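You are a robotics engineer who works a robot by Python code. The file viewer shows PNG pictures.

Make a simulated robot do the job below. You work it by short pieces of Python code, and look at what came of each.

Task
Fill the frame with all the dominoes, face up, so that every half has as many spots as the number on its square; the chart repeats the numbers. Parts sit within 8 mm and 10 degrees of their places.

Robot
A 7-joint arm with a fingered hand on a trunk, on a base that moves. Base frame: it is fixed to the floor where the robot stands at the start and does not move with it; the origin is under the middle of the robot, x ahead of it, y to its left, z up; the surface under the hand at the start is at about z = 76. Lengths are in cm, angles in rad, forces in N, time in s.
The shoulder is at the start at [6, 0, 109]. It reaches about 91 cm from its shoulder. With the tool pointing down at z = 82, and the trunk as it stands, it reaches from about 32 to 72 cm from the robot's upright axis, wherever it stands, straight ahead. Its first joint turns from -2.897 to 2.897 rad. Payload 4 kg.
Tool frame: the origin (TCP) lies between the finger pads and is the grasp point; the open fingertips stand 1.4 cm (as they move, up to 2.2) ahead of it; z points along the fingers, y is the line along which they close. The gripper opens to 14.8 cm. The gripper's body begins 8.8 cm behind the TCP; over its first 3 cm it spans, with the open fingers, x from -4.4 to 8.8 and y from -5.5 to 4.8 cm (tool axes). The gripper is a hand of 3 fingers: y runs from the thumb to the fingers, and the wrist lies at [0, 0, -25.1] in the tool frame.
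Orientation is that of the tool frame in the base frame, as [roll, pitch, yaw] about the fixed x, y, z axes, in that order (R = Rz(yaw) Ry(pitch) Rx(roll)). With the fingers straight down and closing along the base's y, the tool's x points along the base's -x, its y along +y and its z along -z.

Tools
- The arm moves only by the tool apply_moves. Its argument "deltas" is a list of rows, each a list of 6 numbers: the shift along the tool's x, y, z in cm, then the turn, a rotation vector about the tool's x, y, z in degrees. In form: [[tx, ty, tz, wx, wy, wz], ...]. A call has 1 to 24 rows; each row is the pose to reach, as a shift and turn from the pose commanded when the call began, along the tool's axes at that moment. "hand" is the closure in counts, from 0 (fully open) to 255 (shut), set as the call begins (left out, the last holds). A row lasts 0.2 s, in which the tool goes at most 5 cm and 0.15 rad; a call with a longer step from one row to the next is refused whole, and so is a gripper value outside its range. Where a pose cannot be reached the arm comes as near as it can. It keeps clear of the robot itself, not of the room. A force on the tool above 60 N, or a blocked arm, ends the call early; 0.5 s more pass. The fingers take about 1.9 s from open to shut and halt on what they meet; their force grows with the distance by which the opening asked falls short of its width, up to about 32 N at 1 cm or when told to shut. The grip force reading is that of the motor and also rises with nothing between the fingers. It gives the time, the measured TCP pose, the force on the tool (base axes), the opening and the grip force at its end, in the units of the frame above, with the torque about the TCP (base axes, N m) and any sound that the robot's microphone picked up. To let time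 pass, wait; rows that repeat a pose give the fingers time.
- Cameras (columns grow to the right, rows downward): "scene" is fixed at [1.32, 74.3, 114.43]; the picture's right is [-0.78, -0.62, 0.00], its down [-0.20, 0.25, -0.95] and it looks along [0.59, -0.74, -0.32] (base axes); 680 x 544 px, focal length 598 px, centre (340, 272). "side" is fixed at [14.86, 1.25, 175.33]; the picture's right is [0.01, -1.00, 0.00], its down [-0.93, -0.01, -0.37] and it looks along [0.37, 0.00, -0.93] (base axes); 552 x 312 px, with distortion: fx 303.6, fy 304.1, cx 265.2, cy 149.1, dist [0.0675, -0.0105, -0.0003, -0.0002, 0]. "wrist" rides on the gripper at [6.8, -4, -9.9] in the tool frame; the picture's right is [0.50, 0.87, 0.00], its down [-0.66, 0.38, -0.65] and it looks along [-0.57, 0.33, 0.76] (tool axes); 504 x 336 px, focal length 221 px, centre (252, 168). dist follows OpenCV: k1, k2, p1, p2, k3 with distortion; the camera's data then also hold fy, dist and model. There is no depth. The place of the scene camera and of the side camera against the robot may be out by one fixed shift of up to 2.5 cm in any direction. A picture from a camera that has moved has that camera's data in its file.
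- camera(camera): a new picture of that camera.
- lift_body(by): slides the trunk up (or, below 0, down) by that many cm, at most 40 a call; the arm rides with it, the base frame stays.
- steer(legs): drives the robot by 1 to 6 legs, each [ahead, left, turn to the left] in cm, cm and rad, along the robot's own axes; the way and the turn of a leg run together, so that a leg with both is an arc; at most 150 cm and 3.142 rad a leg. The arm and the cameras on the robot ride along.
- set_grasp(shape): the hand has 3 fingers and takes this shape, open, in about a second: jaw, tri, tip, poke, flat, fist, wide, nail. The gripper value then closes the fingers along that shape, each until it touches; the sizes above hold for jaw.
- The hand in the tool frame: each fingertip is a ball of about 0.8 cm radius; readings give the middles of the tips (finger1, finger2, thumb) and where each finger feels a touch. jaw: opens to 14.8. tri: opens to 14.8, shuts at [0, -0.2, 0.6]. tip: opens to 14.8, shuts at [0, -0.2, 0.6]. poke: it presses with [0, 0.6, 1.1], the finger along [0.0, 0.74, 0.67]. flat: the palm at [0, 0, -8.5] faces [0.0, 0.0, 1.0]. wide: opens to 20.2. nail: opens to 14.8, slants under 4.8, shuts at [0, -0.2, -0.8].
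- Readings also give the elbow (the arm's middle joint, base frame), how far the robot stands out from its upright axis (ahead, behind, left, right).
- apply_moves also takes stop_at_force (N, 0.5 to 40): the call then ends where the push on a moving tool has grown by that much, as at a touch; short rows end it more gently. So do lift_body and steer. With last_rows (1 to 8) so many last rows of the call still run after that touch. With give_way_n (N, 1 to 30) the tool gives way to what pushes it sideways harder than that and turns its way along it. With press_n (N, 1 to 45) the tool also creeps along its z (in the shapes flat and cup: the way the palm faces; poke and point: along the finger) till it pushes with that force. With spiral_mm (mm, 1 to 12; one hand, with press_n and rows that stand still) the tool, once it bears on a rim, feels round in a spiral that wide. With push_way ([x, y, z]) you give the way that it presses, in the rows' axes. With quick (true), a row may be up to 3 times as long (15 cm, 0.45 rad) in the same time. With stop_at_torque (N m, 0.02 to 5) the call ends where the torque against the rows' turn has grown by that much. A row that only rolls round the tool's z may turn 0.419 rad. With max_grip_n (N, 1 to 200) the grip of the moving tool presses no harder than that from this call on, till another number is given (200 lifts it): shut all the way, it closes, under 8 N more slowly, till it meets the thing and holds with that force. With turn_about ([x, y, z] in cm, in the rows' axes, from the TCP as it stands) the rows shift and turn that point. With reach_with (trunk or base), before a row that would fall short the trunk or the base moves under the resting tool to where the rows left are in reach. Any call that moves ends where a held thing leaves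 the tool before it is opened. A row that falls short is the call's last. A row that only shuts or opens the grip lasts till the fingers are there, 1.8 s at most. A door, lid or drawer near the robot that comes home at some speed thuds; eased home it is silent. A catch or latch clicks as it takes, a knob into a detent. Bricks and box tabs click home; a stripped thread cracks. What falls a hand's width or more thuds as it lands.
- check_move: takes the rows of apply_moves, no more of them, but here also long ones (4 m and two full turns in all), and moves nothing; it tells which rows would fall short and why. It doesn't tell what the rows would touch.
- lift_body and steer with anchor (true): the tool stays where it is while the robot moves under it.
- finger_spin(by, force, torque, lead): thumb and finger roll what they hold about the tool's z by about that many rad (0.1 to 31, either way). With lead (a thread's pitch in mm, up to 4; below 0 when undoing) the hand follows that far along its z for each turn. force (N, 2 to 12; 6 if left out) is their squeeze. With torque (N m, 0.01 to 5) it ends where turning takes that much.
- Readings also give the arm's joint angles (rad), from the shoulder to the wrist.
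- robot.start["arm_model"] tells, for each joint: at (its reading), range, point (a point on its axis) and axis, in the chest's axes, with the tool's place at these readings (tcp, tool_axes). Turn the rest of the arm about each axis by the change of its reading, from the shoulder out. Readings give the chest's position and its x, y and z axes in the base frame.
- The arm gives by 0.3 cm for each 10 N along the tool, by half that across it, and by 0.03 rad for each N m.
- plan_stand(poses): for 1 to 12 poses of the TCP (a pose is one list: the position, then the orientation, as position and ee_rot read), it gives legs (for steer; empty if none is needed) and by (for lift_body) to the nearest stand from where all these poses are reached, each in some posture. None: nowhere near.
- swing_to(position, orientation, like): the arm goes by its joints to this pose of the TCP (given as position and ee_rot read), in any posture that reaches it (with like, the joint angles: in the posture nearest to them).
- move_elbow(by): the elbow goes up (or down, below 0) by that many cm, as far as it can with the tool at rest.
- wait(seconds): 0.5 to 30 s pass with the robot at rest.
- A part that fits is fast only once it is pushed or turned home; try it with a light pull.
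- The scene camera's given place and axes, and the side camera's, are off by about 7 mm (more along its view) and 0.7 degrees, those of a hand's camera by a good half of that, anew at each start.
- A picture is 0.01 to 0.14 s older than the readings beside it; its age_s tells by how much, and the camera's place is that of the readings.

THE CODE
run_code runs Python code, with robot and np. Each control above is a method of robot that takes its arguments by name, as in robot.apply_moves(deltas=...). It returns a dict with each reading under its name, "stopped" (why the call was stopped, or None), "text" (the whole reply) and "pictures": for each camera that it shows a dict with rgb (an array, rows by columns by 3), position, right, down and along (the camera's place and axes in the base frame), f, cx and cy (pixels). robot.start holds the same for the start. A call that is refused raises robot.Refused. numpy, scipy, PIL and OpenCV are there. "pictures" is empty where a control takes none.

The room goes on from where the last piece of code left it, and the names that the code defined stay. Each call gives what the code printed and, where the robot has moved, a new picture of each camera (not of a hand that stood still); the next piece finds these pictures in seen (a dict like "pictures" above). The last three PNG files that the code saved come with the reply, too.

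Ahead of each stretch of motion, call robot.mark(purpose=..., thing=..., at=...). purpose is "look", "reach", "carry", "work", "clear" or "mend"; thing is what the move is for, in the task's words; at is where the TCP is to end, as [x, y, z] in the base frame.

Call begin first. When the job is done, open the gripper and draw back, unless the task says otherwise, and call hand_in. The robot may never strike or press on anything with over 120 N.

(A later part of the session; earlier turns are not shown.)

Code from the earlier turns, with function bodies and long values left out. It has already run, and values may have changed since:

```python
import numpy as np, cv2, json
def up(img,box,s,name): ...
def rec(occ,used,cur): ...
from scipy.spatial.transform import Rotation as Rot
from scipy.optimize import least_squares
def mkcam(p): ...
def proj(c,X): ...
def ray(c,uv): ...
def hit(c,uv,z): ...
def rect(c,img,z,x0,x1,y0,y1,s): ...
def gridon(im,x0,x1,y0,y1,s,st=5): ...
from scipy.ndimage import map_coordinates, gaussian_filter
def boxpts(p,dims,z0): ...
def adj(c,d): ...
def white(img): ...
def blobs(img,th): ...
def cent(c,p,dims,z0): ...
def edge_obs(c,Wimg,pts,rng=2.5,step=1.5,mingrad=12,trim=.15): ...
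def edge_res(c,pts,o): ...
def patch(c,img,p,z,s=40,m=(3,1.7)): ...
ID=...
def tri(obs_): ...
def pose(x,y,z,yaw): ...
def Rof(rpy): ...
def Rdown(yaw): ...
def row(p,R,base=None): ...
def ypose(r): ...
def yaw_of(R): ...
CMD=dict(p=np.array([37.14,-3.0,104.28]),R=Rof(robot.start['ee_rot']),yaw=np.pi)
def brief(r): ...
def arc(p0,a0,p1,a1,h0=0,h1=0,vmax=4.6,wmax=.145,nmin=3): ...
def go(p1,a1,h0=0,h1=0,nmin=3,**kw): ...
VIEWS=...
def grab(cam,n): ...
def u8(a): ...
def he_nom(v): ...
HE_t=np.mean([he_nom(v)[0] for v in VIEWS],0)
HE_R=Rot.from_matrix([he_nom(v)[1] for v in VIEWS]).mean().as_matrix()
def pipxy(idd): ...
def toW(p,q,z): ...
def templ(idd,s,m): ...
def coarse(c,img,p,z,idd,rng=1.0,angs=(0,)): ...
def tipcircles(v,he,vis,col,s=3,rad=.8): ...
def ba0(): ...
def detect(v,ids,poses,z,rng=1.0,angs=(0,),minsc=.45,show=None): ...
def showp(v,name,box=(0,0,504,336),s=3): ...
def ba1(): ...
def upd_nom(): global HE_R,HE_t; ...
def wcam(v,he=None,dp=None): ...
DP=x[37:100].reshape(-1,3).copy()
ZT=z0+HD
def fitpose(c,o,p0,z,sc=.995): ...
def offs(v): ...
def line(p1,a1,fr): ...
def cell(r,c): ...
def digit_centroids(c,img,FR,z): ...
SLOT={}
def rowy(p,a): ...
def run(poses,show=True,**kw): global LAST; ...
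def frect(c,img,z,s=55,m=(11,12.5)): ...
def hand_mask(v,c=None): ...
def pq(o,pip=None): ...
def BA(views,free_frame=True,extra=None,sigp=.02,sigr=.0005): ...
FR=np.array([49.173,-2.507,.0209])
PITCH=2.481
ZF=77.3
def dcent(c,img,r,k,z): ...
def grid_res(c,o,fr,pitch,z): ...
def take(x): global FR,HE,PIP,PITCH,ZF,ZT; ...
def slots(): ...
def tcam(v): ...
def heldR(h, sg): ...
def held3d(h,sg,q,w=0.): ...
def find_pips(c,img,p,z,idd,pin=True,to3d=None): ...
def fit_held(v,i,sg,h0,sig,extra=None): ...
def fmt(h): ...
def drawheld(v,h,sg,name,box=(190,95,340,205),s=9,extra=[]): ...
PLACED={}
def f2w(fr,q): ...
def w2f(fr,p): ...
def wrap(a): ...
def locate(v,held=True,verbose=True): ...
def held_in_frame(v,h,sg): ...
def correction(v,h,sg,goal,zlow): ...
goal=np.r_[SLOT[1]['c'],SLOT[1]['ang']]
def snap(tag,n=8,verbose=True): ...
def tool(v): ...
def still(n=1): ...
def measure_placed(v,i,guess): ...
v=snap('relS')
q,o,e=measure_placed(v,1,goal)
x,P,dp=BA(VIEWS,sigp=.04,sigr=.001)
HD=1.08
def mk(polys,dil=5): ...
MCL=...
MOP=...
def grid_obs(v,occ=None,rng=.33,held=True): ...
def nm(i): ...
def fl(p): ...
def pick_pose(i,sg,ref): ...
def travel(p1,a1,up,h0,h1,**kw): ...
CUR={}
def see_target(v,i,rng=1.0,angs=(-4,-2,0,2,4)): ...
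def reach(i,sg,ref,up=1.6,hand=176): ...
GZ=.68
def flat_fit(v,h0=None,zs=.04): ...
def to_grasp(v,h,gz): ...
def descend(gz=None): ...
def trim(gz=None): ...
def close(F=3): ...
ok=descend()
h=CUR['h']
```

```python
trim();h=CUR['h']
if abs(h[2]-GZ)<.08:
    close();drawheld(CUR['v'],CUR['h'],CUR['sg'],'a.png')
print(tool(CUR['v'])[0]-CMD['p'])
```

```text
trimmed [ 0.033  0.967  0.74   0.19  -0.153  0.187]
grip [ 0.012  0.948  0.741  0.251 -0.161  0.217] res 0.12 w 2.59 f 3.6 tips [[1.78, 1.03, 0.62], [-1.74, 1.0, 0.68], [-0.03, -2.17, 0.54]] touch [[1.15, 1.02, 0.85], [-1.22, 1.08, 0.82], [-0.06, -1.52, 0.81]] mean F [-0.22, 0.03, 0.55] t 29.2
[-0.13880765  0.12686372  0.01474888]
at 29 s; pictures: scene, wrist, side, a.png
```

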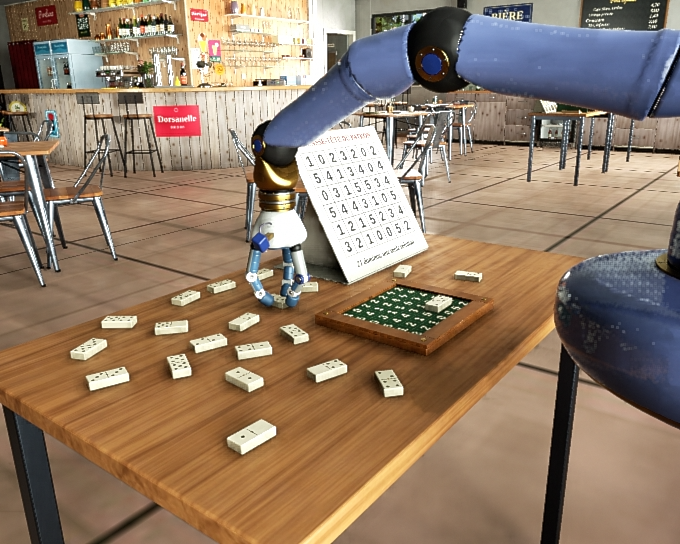

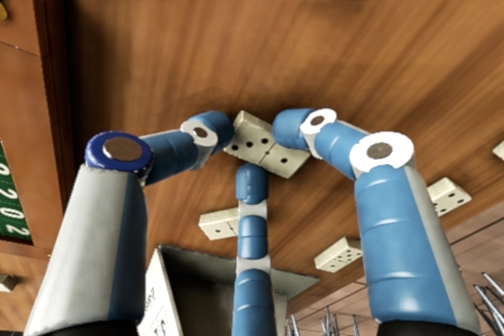

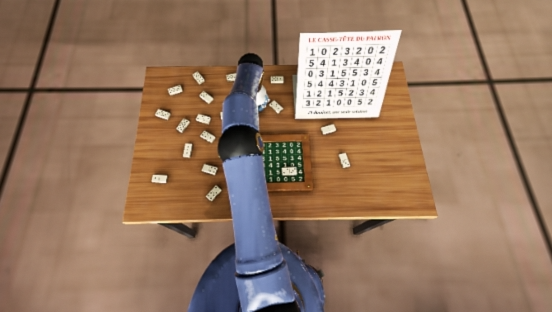

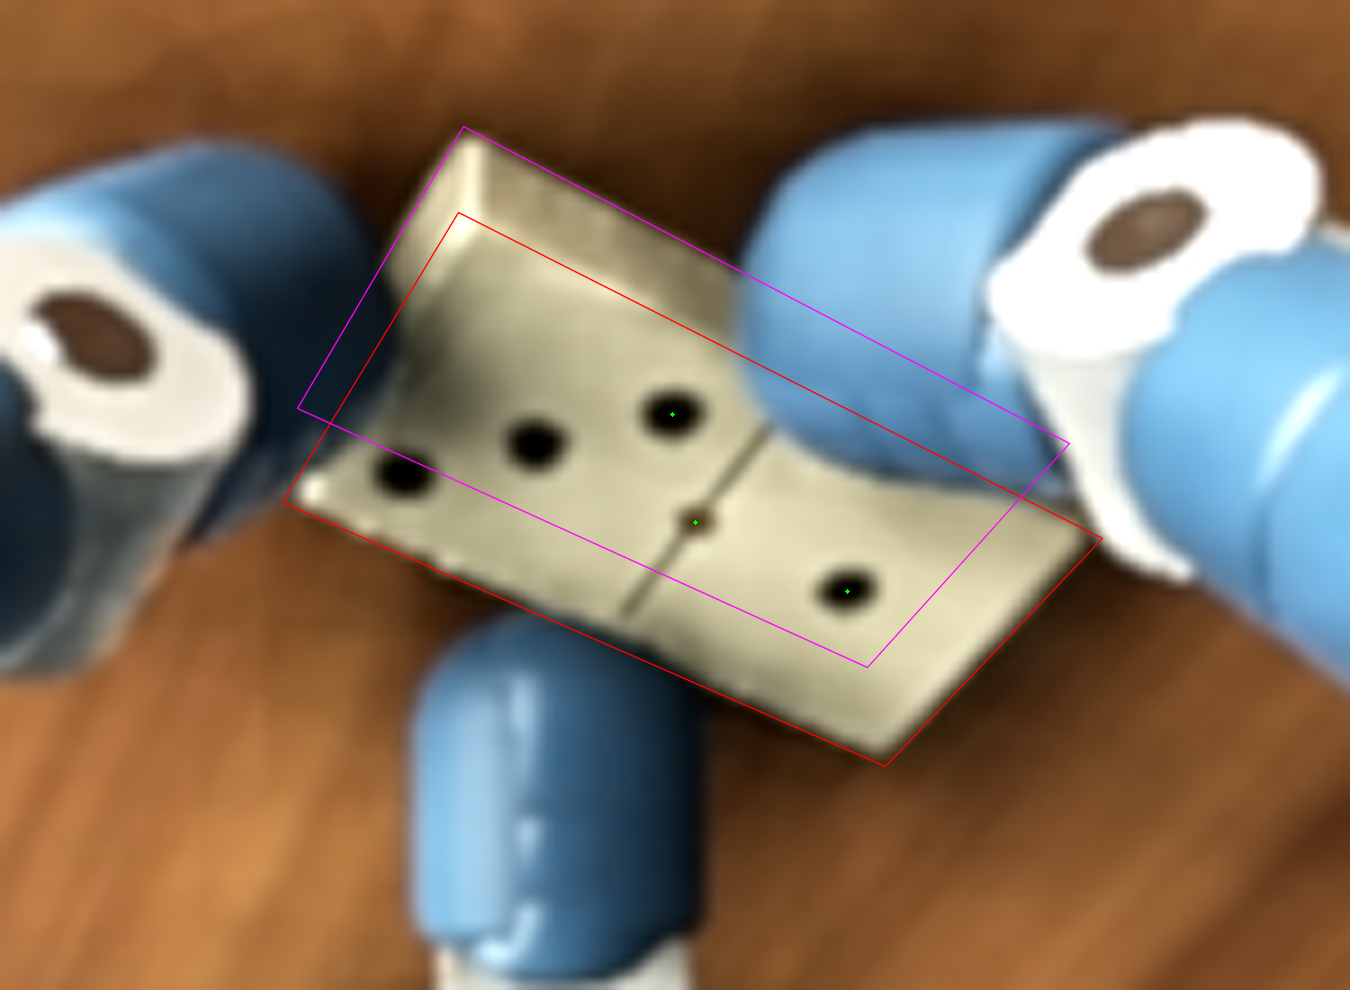

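```python
def find_pips(c,img,p,z,idd,pin=True,to3d=None):
    out=[];Q=pipxy(idd);g=np.arange(-.39,.391,.03);U,V=np.meshgrid(g,g);Rr=np.hypot(U,V)
    to3d=to3d or (lambda q:toW(p,q,z));A=np.stack([np.ones_like(U),U,V],-1)
    for n,q in enumerate(Q):
        ispin=n==len(Q)-1
        if ispin and not pin: continue
        d=np.zeros(2);ok=True;ring=((Rr>.31)&(Rr<.37)) if not ispin else ((Rr>.22)&(Rr<.31)&(abs(U)>.16))
        for it in range(8):
            uv=proj(c,to3d(np.c_[U.ravel(),V.ravel()]+q+d))
            if uv.min()<1 or uv[:,0].max()>img.shape[1]-2 or uv[:,1].max()>img.shape[0]-2: ok=False;break
            I=np.stack([map_coordinates(img[...,k],[uv[:,1],uv[:,0]],order=1) for k in range(3)],-1).reshape(*U.shape,3)
            L=I[...,2 if ispin else 1];bg=np.full_like(L,np.median(L[ring]))
            if it>2:
                co=np.linalg.lstsq(A[ring],np.log(L[ring]+5),rcond=None)[0];bg=np.exp(A@co)-5
            N=L/np.maximum(bg,5);w=np.clip(.85-N,0,.55)*(Rr<(.32 if not ispin else .22))
            if w.sum()<.5: ok=False;break
            d+=np.array([(w*U).sum(),(w*V).sum()])/w.sum()
        if not ok: continue
        rg=I[ring]
        if np.median(rg[:,1])<55 or np.percentile(N[ring],2)<.72 or np.abs(co[1:]).max()>1.3 or (rg[:,2]-rg[:,0]).max()>6 or np.percentile((rg[:,0]-rg[:,2])/(rg[:,0]+1),90)>.36 or N[Rr<.15].min()>.8 or np.linalg.norm(d)>.4: continue
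        out.append((*q,*proj(c,to3d(np.atleast_2d(q+d)))[0]))
    return np.array(out).reshape(-1,4)
HSIG=np.array([.015,.15,.08,.04,.03,.05])
v=CUR['v'];h,sd,res=fit_held(v,17,1,CUR['h'],np.array([.2,.2,.02,.004,.004,.1]));print(fmt(h),len(v['heldo']),res.round(2));CUR.update(h=h,hg=h)
robot.mark(purpose='carry',thing=nm(17),at=fl(CMD['p']+[0,0,1.6]))
r=run([(CMD['p']+[0,0,z],CMD['yaw']) for z in(.4,1.1,1.6)])
v=snap('lift17');h,sd,res=fit_held(v,17,1,h,HSIG);print(fmt(h),len(v['heldo']),res.round(2));drawheld(v,h,1,'a.png')
```

```text
[ 0.011  0.95   0.747  0.241 -0.119  0.344] 5 [-0.13  0.05  0.09  0.   -0.03 -0.02 -0.03  0.08  0.1  -0.14]
{'stopped': 'stopped in row 3: the held thing left the tool; the commanded pose is now the measured one', 'time_s': 30.3, 'position': [68.8, 5.99, 78.9], 'ee_rot': [3.139, -0.002, 1.515], 'contact_force': [0.0, -0.8, -0.8], 'grip_width': 2.43, 'grasp_force': 2.6, 'fingertips': [[1.56, 0.86, 0.44], [-1.62, 0.93, 0.51], [-0.05, -1.76, 0.52]]}
['touch: [[1.16, 1.12, 1.41], [-1.21, 1.26, 1.47], -]', 'joint angles: [-0.243, 1.269, -0.379, 0.838, 0.412, 1.091, -0.016]', "joints allow a turn about the tool's z of: [3.142, -3.316]", 'stopped in row 3: the held thing left the tool; the commanded pose is now the measured one']
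settle 8 [[0.0, -0.01, 0.0], [-0.01, -0.01, 0.0], [0.0, 0.0, 0.0], [0.0, -0.01, 0.0]]
[ 0.018  0.888  1.159 -8.065 -0.114  0.991] 2 [-0.02 -0.02  0.01  0.04]
at 32 s; pictures: scene, wrist, side, a.png
```

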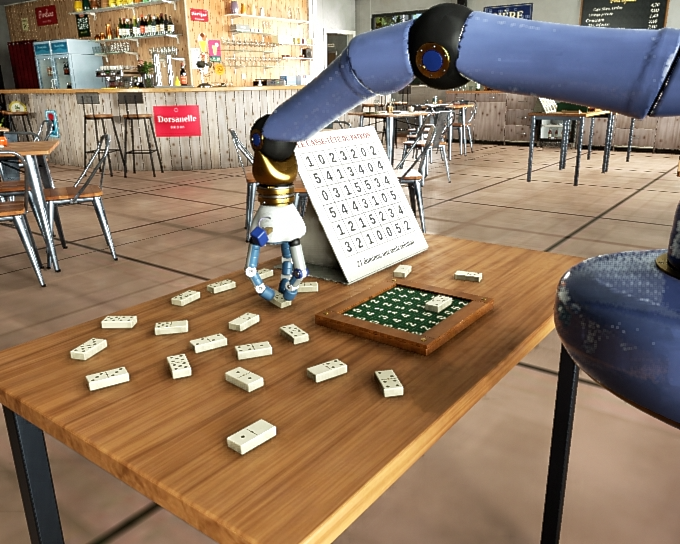

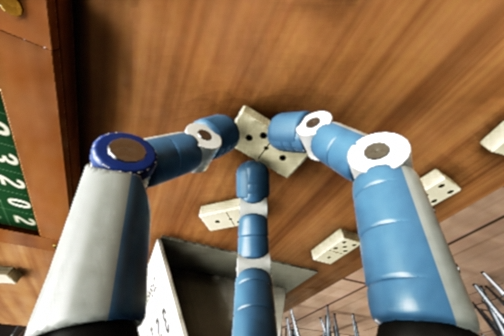

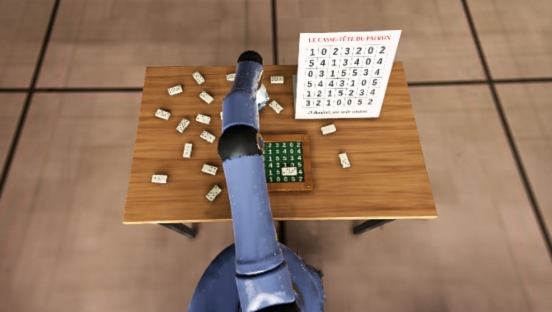

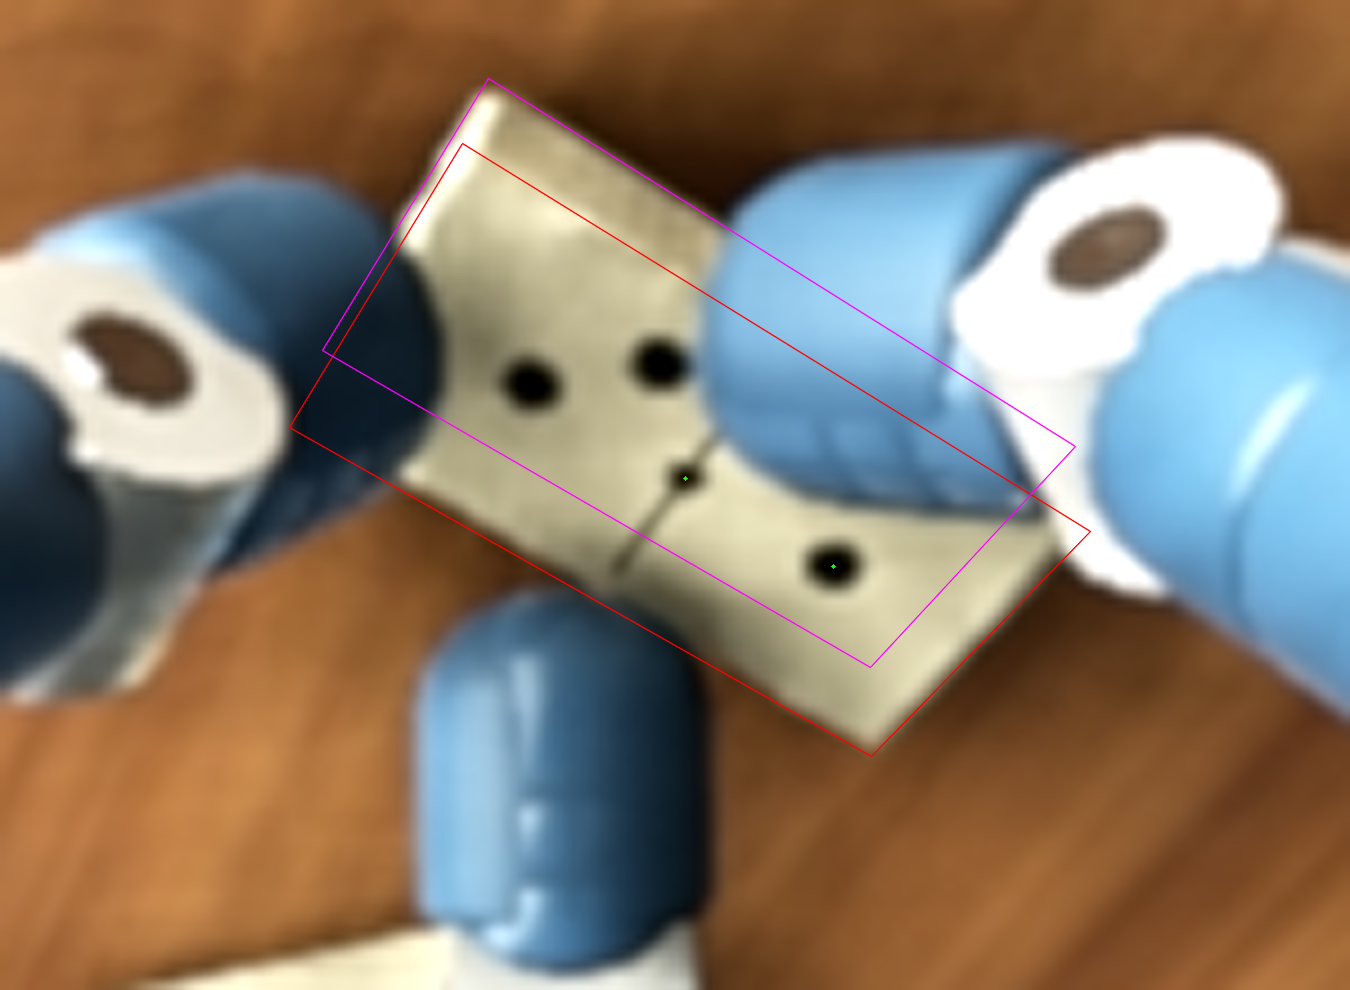

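```python
p,R=tool(v);CMD.update(p=p.copy())
robot.mark(purpose='mend',thing=nm(17),at=fl(p-[0,0,.55]))
r=run([(p-[0,0,z],CMD['yaw']) for z in(.3,.55)])
p=CMD['p'].copy()
robot.mark(purpose='mend',thing=nm(17),at=fl([p[0],p[1],80.3]))
r=run(still(3)+[(np.r_[p[:2],z],CMD['yaw']) for z in(79,79.9,80.3)],hand=170)
r=robot.set_grasp(shape='nail');LAST=r;brief(r)
r=run(still(),hand=180)
v=snap('nail180');p,sc,o,e=see_target(v,17);print(p-DP[17],sc,len(o),e);showp(v,'a.png')
im,_=grab('scene',3);up(u8(im),(230,220,330,320),10,'b.png')
```

```text
{'stopped': None, 'time_s': 33.0, 'position': [68.84, 5.91, 78.28], 'ee_rot': [3.139, -0.002, 1.515], 'contact_force': [0.0, -0.6, 0.1], 'grip_width': 2.42, 'grasp_force': 3.1, 'fingertips': [[1.56, 0.86, 0.44], [-1.62, 0.93, 0.51], [-0.05, -1.76, 0.52]]}
['touch: [[1.16, 1.16, 1.4], [-1.16, 1.24, 1.33], -]', 'joint angles: [-0.241, 1.278, -0.377, 0.833, 0.412, 1.086, -0.016]', "joints allow a turn about the tool's z of: [3.142, -3.316]"]
{'stopped': None, 'time_s': 35.4, 'position': [68.72, 6.17, 80.26], 'ee_rot': [3.137, -0.002, 1.515], 'contact_force': [0.0, 0.0, 0.6], 'grip_width': 4.88, 'grasp_force': 0.1, 'fingertips': [[2.78, 1.6, 0.57], [-2.81, 1.57, 0.63], [0.05, -3.27, 0.55]]}
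['joint angles: [-0.248, 1.236, -0.379, 0.86, 0.405, 1.101, -0.017]', "joints allow a turn about the tool's z of: [3.142, -3.316]"]
{'stopped': None, 'time_s': 36.3, 'position': [68.72, 6.18, 80.26], 'ee_rot': [3.139, -0.002, 1.515], 'contact_force': [0.5, -0.5, 0.9], 'grip_width': 14.12, 'grasp_force': 0.1, 'fingertips': [[7.03, 4.11, 0.73], [-6.93, 4.15, 0.76], [0.03, -8.06, 0.71]]}
['joint angles: [-0.248, 1.236, -0.379, 0.86, 0.405, 1.101, -0.017]']
{'stopped': None, 'time_s': 39.0, 'position': [68.73, 6.18, 80.26], 'ee_rot': [3.139, -0.002, 1.515], 'contact_force': [0.7, 0.6, -0.1], 'grip_width': 4.57, 'grasp_force': 0.0, 'fingertips': [[2.57, 1.42, -0.82], [-2.5, 1.4, -0.76], [-0.04, -3.06, -0.8]]}
['mean force: [-0.07, 0.03, 0.02]', 'joint angles: [-0.248, 1.236, -0.379, 0.86, 0.405, 1.101, -0.017]', "joints allow a turn about the tool's z of: [3.142, -3.316]"]
[0.17788933 0.02477794 0.01145963] 0.8987071 5 0.16503450835134004
at 39 s; pictures: scene, wrist, side, a.png, b.png
```

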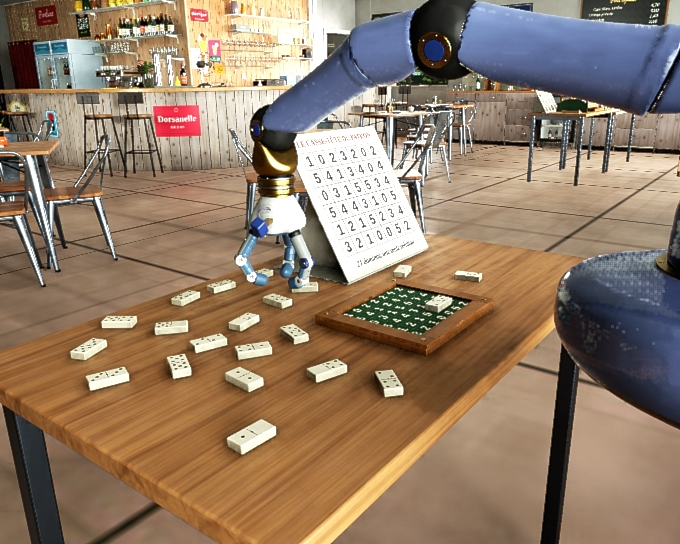

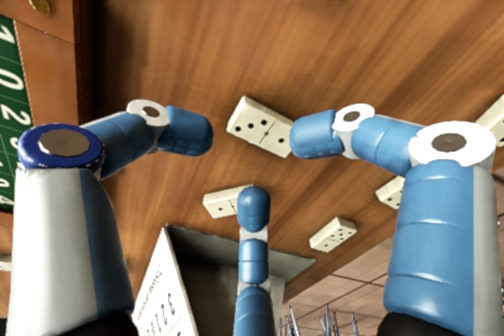

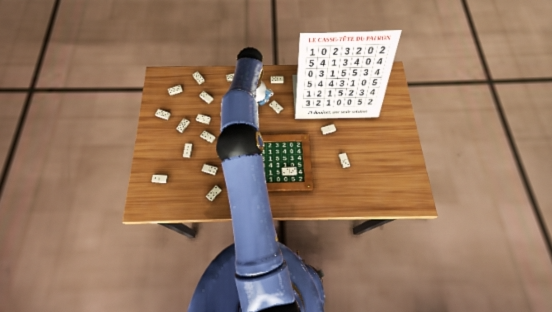

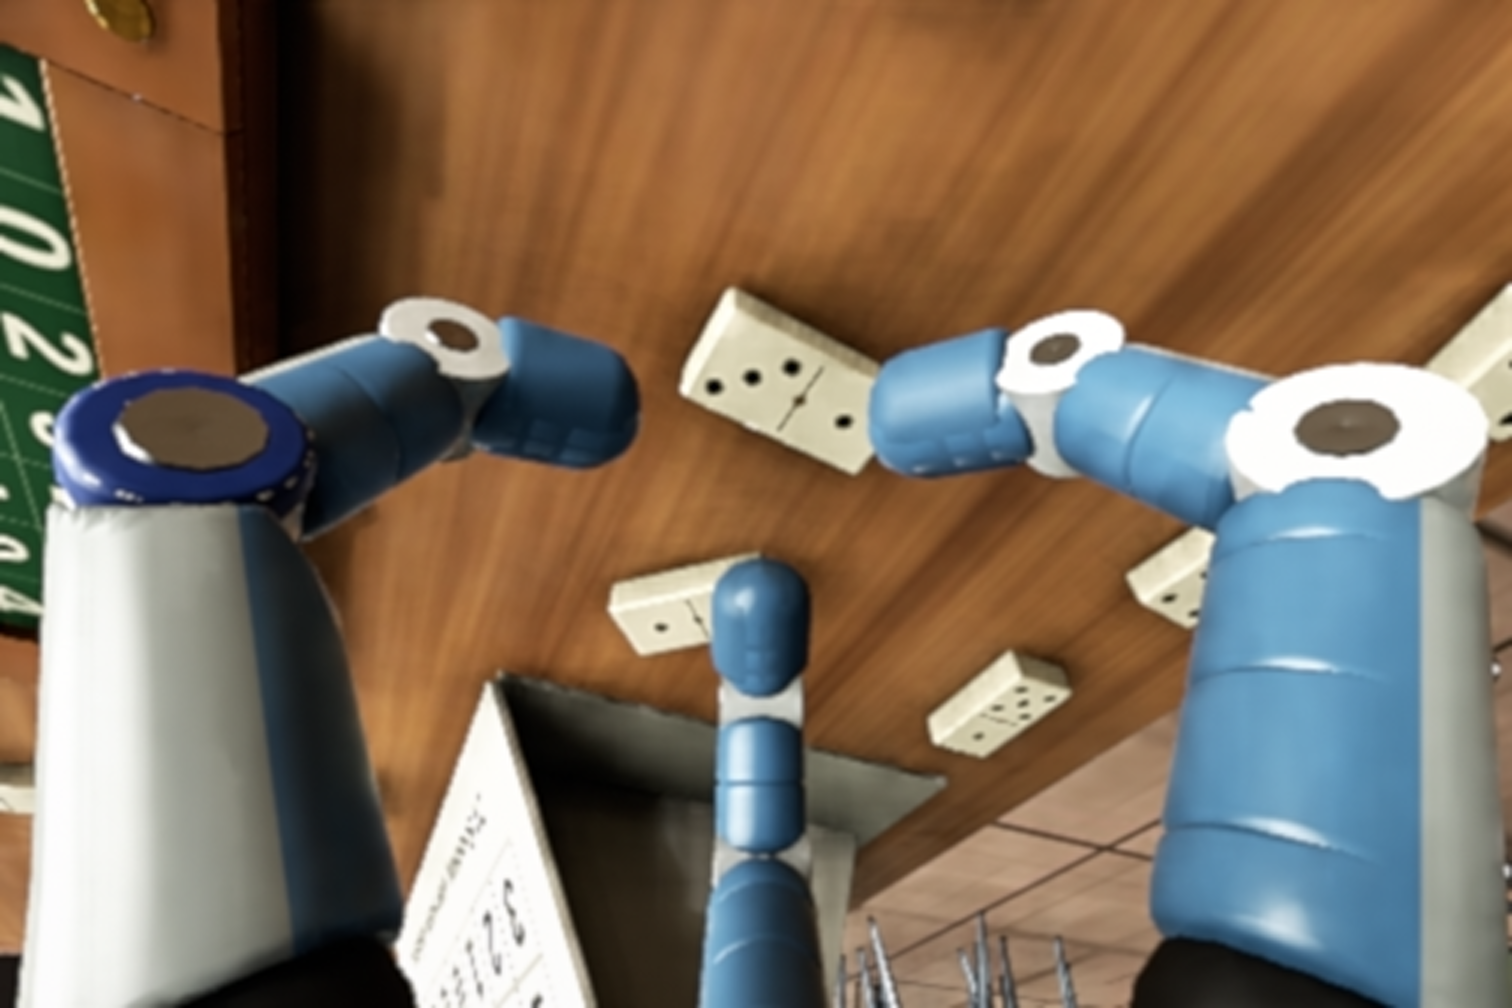

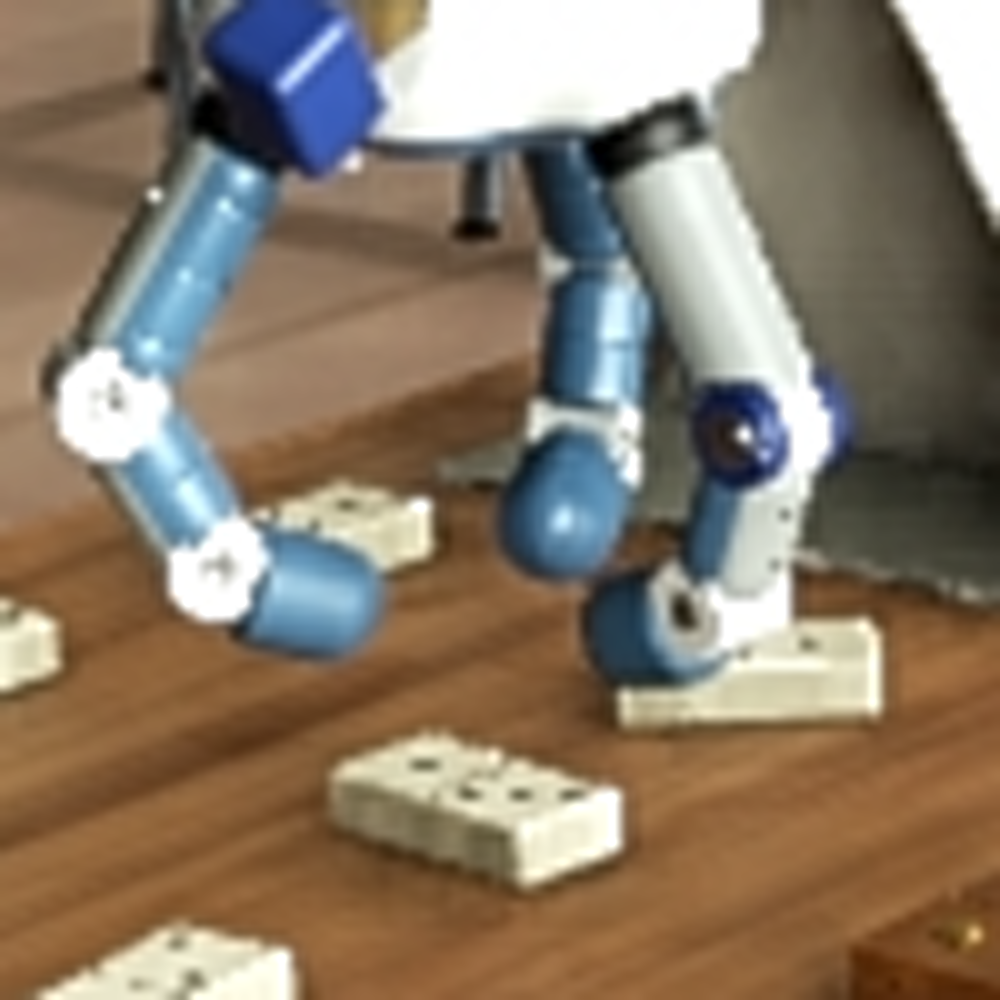

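```python
DP[17]=p;CUR['v']=v;GZ=-.35
ok=descend();h=CUR['h']
if ok and (abs(h[2]-GZ)>.1 or abs(h[0])>.1 or abs(h[1]-.92)>.15): trim()
h=CUR['h']
if ok and abs(h[2]-GZ)<.1:
    close();drawheld(CUR['v'],CUR['h'],CUR['sg'],'a.png',box=(180,100,340,220),s=9)
```

```text
low [-0.041  0.756 -0.242  0.045 -0.134  0.095] n 5 res 0.11 z by reading -0.19 track [0.13 0.1  0.08] F [-1.4, 0.5, -1.4] None
trimmed [ 0.002  0.939 -0.368  0.168 -0.216  0.025]
grip [-0.023  0.971 -0.39   0.024 -0.261  2.456] res 0.17 w 2.58 f 2.7 tips [[1.79, 0.98, -0.77], [-1.9, 0.87, -0.83], [0.0, -1.96, -0.98]] touch [[1.14, 1.07, -0.15], [-1.17, 1.15, -0.09], [-0.01, -1.45, -0.31]] mean F [0.21, 0.32, 0.07] t 42.5
at 43 s; pictures: scene, wrist, side, a.png
```

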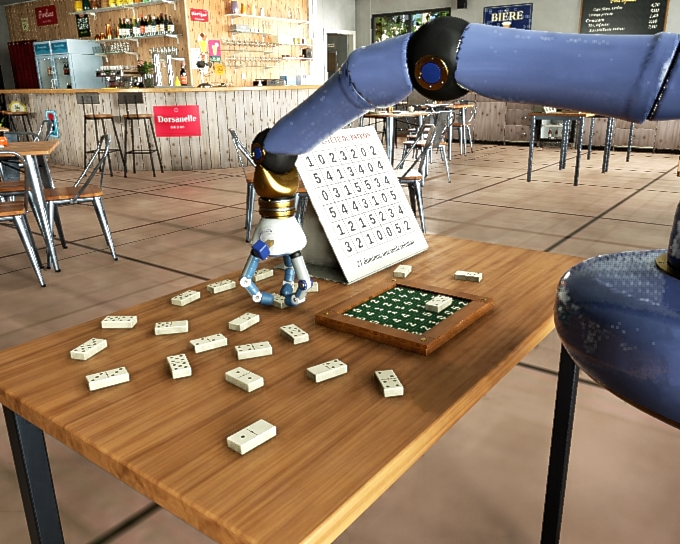

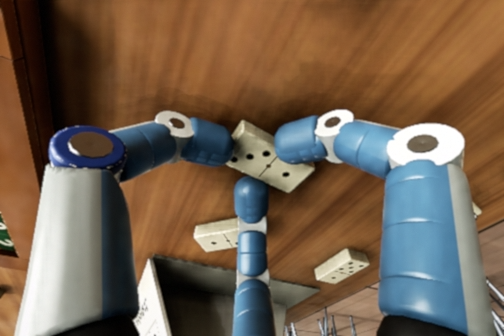

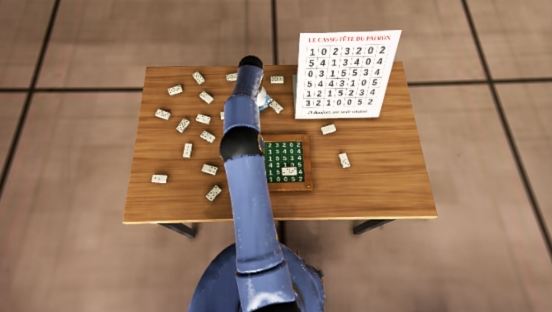

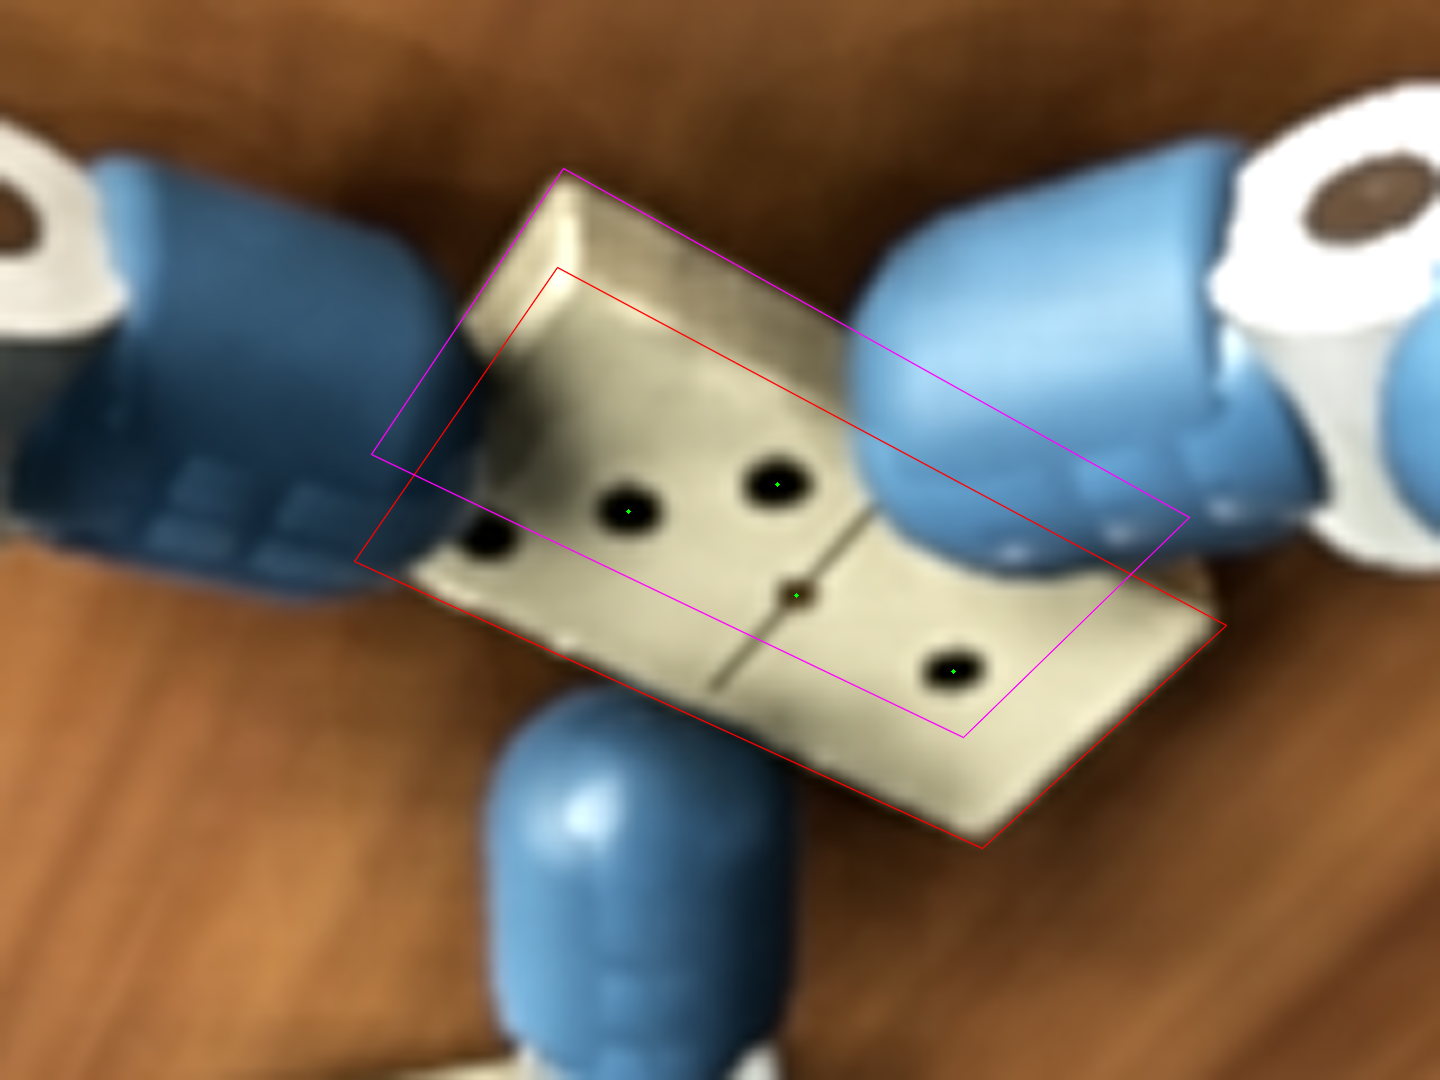

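```python
h=CUR['h']
robot.mark(purpose='carry',thing=nm(17),at=fl(CMD['p']+[0,0,1.6]))
r=run([(CMD['p']+[0,0,z],CMD['yaw']) for z in(.4,1.1,1.6)])
v=snap('lift17');h,sd,res=fit_held(v,17,1,h,HSIG);print(fmt(h),len(v['heldo']),res.round(2));drawheld(v,h,1,'a.png',box=(180,100,340,220))
im,_=grab('scene',3);up(u8(im),(240,250,320,320),12,'b.png')
```

```text
{'stopped': None, 'time_s': 43.4, 'position': [68.81, 5.96, 78.41], 'ee_rot': [3.138, -0.004, 1.524], 'contact_force': [-0.1, 0.1, -0.2], 'grip_width': 2.58, 'grasp_force': 2.3, 'fingertips': [[1.94, 0.96, -0.82], [-1.8, 0.87, -0.81], [0.0, -1.96, -0.98]]}
['touch: [[1.12, 1.14, -0.11], [-1.22, 1.03, -0.15], -]', 'joint angles: [-0.237, 1.271, -0.365, 0.843, 0.401, 1.079, -0.024]', "joints allow a turn about the tool's z of: [3.142, -3.316]"]
[-0.012  0.965 -0.339 -1.514 -2.103  1.945] 4 [ 0.08  0.02 -0.07  0.04 -0.02  0.03  0.01 -0.1 ]
at 43 s; pictures: scene, wrist, side, a.png, b.png
```

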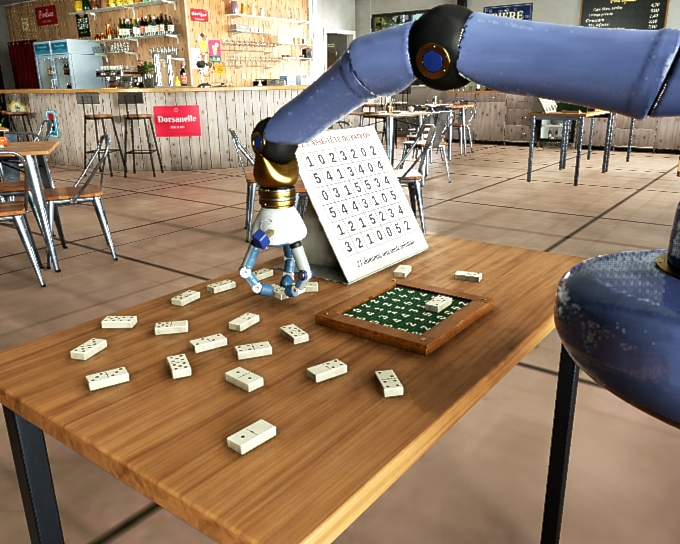

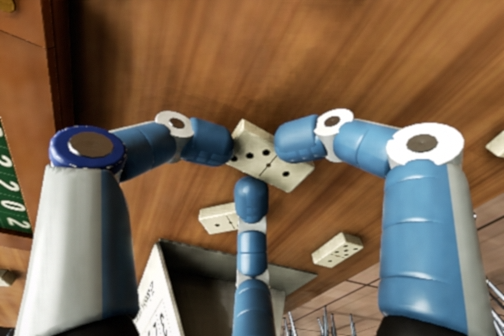

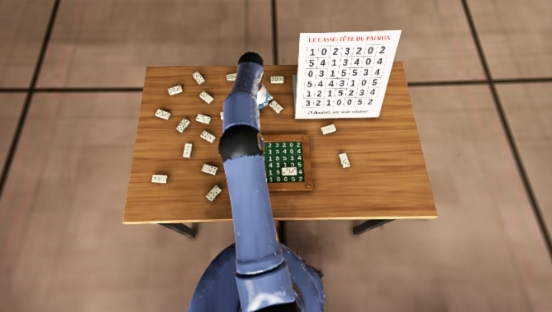

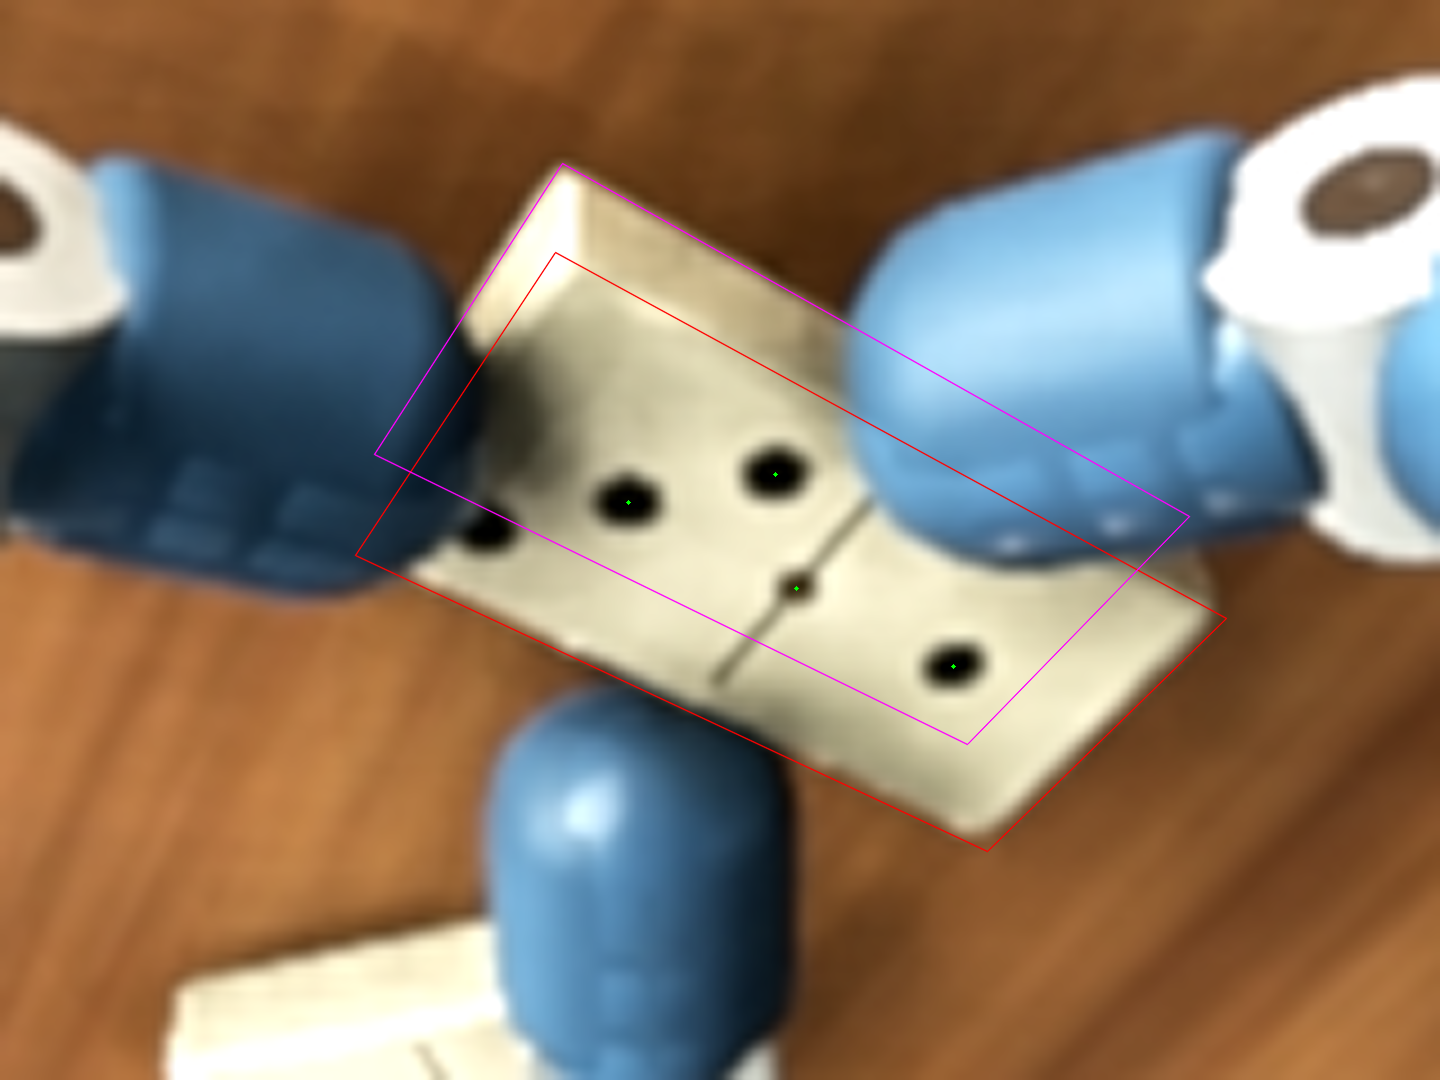

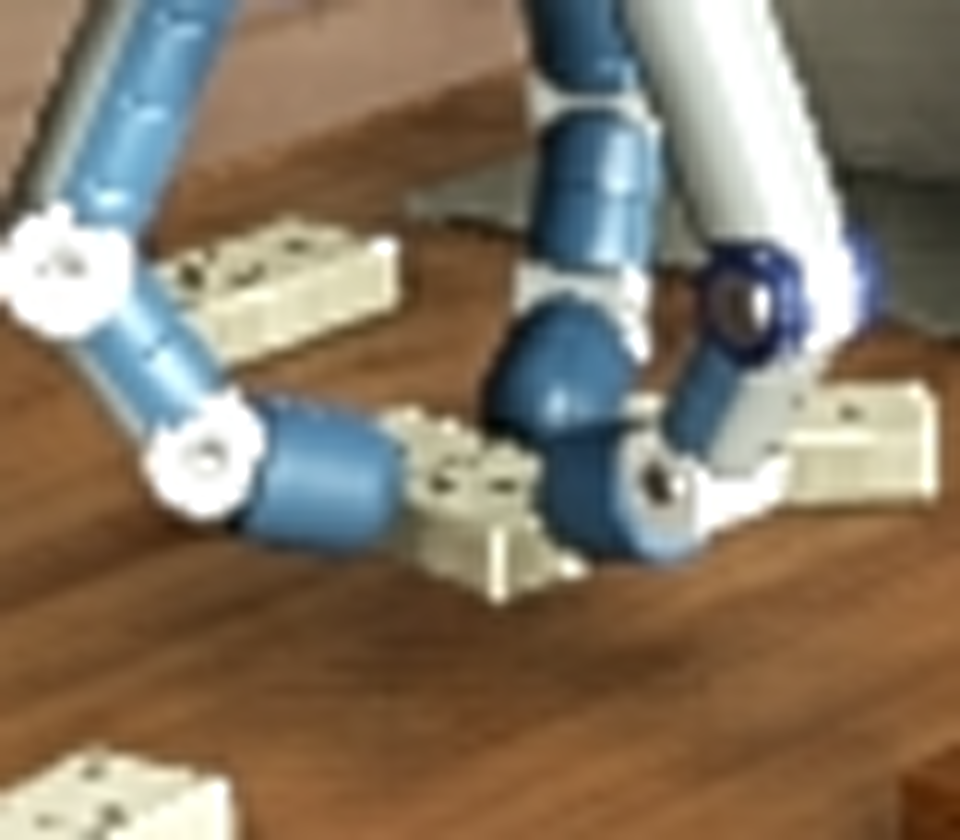

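```python
MOP=mk([[(30,1008),(50,500),(55,420),(100,385),(200,368),(245,378),(380,330),(385,300),(460,298),(500,318),(610,345),(640,400),(610,460),(560,470),(470,455),(305,540),(345,620),(402,900),(400,1008)],
 [(1512,1008),(1512,560),(1485,420),(1440,372),(1330,362),(1260,378),(1125,340),(1100,310),(1030,315),(1000,328),(900,355),(868,410),(890,470),(1080,478),(1212,530),(1180,680),(1150,900),(1165,1008)],
 [(700,1008),(720,690),(712,600),(735,562),(790,562),(810,600),(805,690),(822,1008)]],9)
MCL=mk([np.array(q)*3 for q in([(28,336),(45,168),(50,135),(80,124),(120,127),(155,120),(160,110),(185,113),(222,124),(234,145),(222,166),(180,164),(122,182),(130,220),(140,300),(140,336)],
 [(495,336),(466,165),(465,138),(440,123),(400,125),(355,118),(345,108),(320,112),(285,122),(275,140),(290,164),(345,162),(386,178),(378,310),(385,336)],
 [(233,336),(238,222),(234,195),(245,176),(262,180),(268,205),(266,225),(274,336)],[(242,116),(316,158),(318,170),(290,196),(218,162)])],7)
CUR['h']=h
def nominal(i): return np.r_[SLOT[i]['c'],SLOT[i]['ang']]
def look_held(tag,draw=True):
    i,sg=CUR['i'],CUR['sg'];v=snap(tag+str(i));locate(v)
    h0=CUR['h'].copy();h0[0]=CUR['hg'][0]
    h,sd,res=fit_held(v,i,sg,h0,HSIG);CUR.update(v=v,h=h)
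    q,lo,hi=held_in_frame(v,h,sg);e=q-CUR['goal'];e[2]=np.degrees(wrap(e[2]))
    print(tag,'held',fmt(h),'n',len(v['heldo']),'res %.2f'%(np.abs(res).max() if len(res) else -1),'| err',e.round(3),'bottom %.2f..%.2f'%(lo,hi),'| track',(v['pv']-CMD['p']).round(2),'touch',LAST.get('touch'),'f',LAST['grasp_force'])
    CUR.update(e=e,lo=lo,hi=hi,q=q)
    if draw:
        c=wcam(v,None,v['dp']);ex=[proj(c,boxpts(f2w(FR,p),[4.8,2.4,HD],ZF)[4:]) for p in PLACED.values() if ((boxpts(f2w(FR,p),[4.8,2.4,HD],ZF)-c['t'])@c['R'][2]).min()>2]
        drawheld(v,h,sg,'a.png',box=(130,40,400,240),s=5,extra=ex)
    return e
def carry(ref,goal=None,up=1.6,zlow=1.65):
    i,sg=CUR['i'],CUR['sg'];goal=nominal(i) if goal is None else np.array(goal,float);CUR['goal']=goal;h=CUR['h']
    a=FR[2]+goal[2]+(0 if sg>0 else np.pi)+np.pi/2+h[5];a=np.radians(ref)+wrap(a-np.radians(ref))
    t=np.r_[f2w(FR,goal)[:2]-(Rdown(a)@h[:3])[:2],ZF+zlow+HD+h[2]]
    robot.mark(purpose='carry',thing=nm(i),at=fl(t-[0,0,zlow-.4]))
    r=travel(t,a,up,3.5,3.5)
    if r['stopped']: return False
    look_held('over');return True
carry(91,up=0);showp(CUR['v'],'b.png')
```

```text
grid 47 pips {1: 6} dp [ 0.142 -0.123 -0.068  0.     0.001  0.001] res 1.28
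over held [-0.015  0.977 -0.322 -2.506 -2.221  2.258] n 4 res 0.28 | err [ 0.071 -0.286 -0.468] bottom 1.47..1.79 | track [ 0.03 -0.25 -0.01] touch [[1.16, 1.09, 0.05], [-1.15, 1.08, -0.03], None] f 2.8
at 45 s; pictures: scene, wrist, side, a.png, b.png
```

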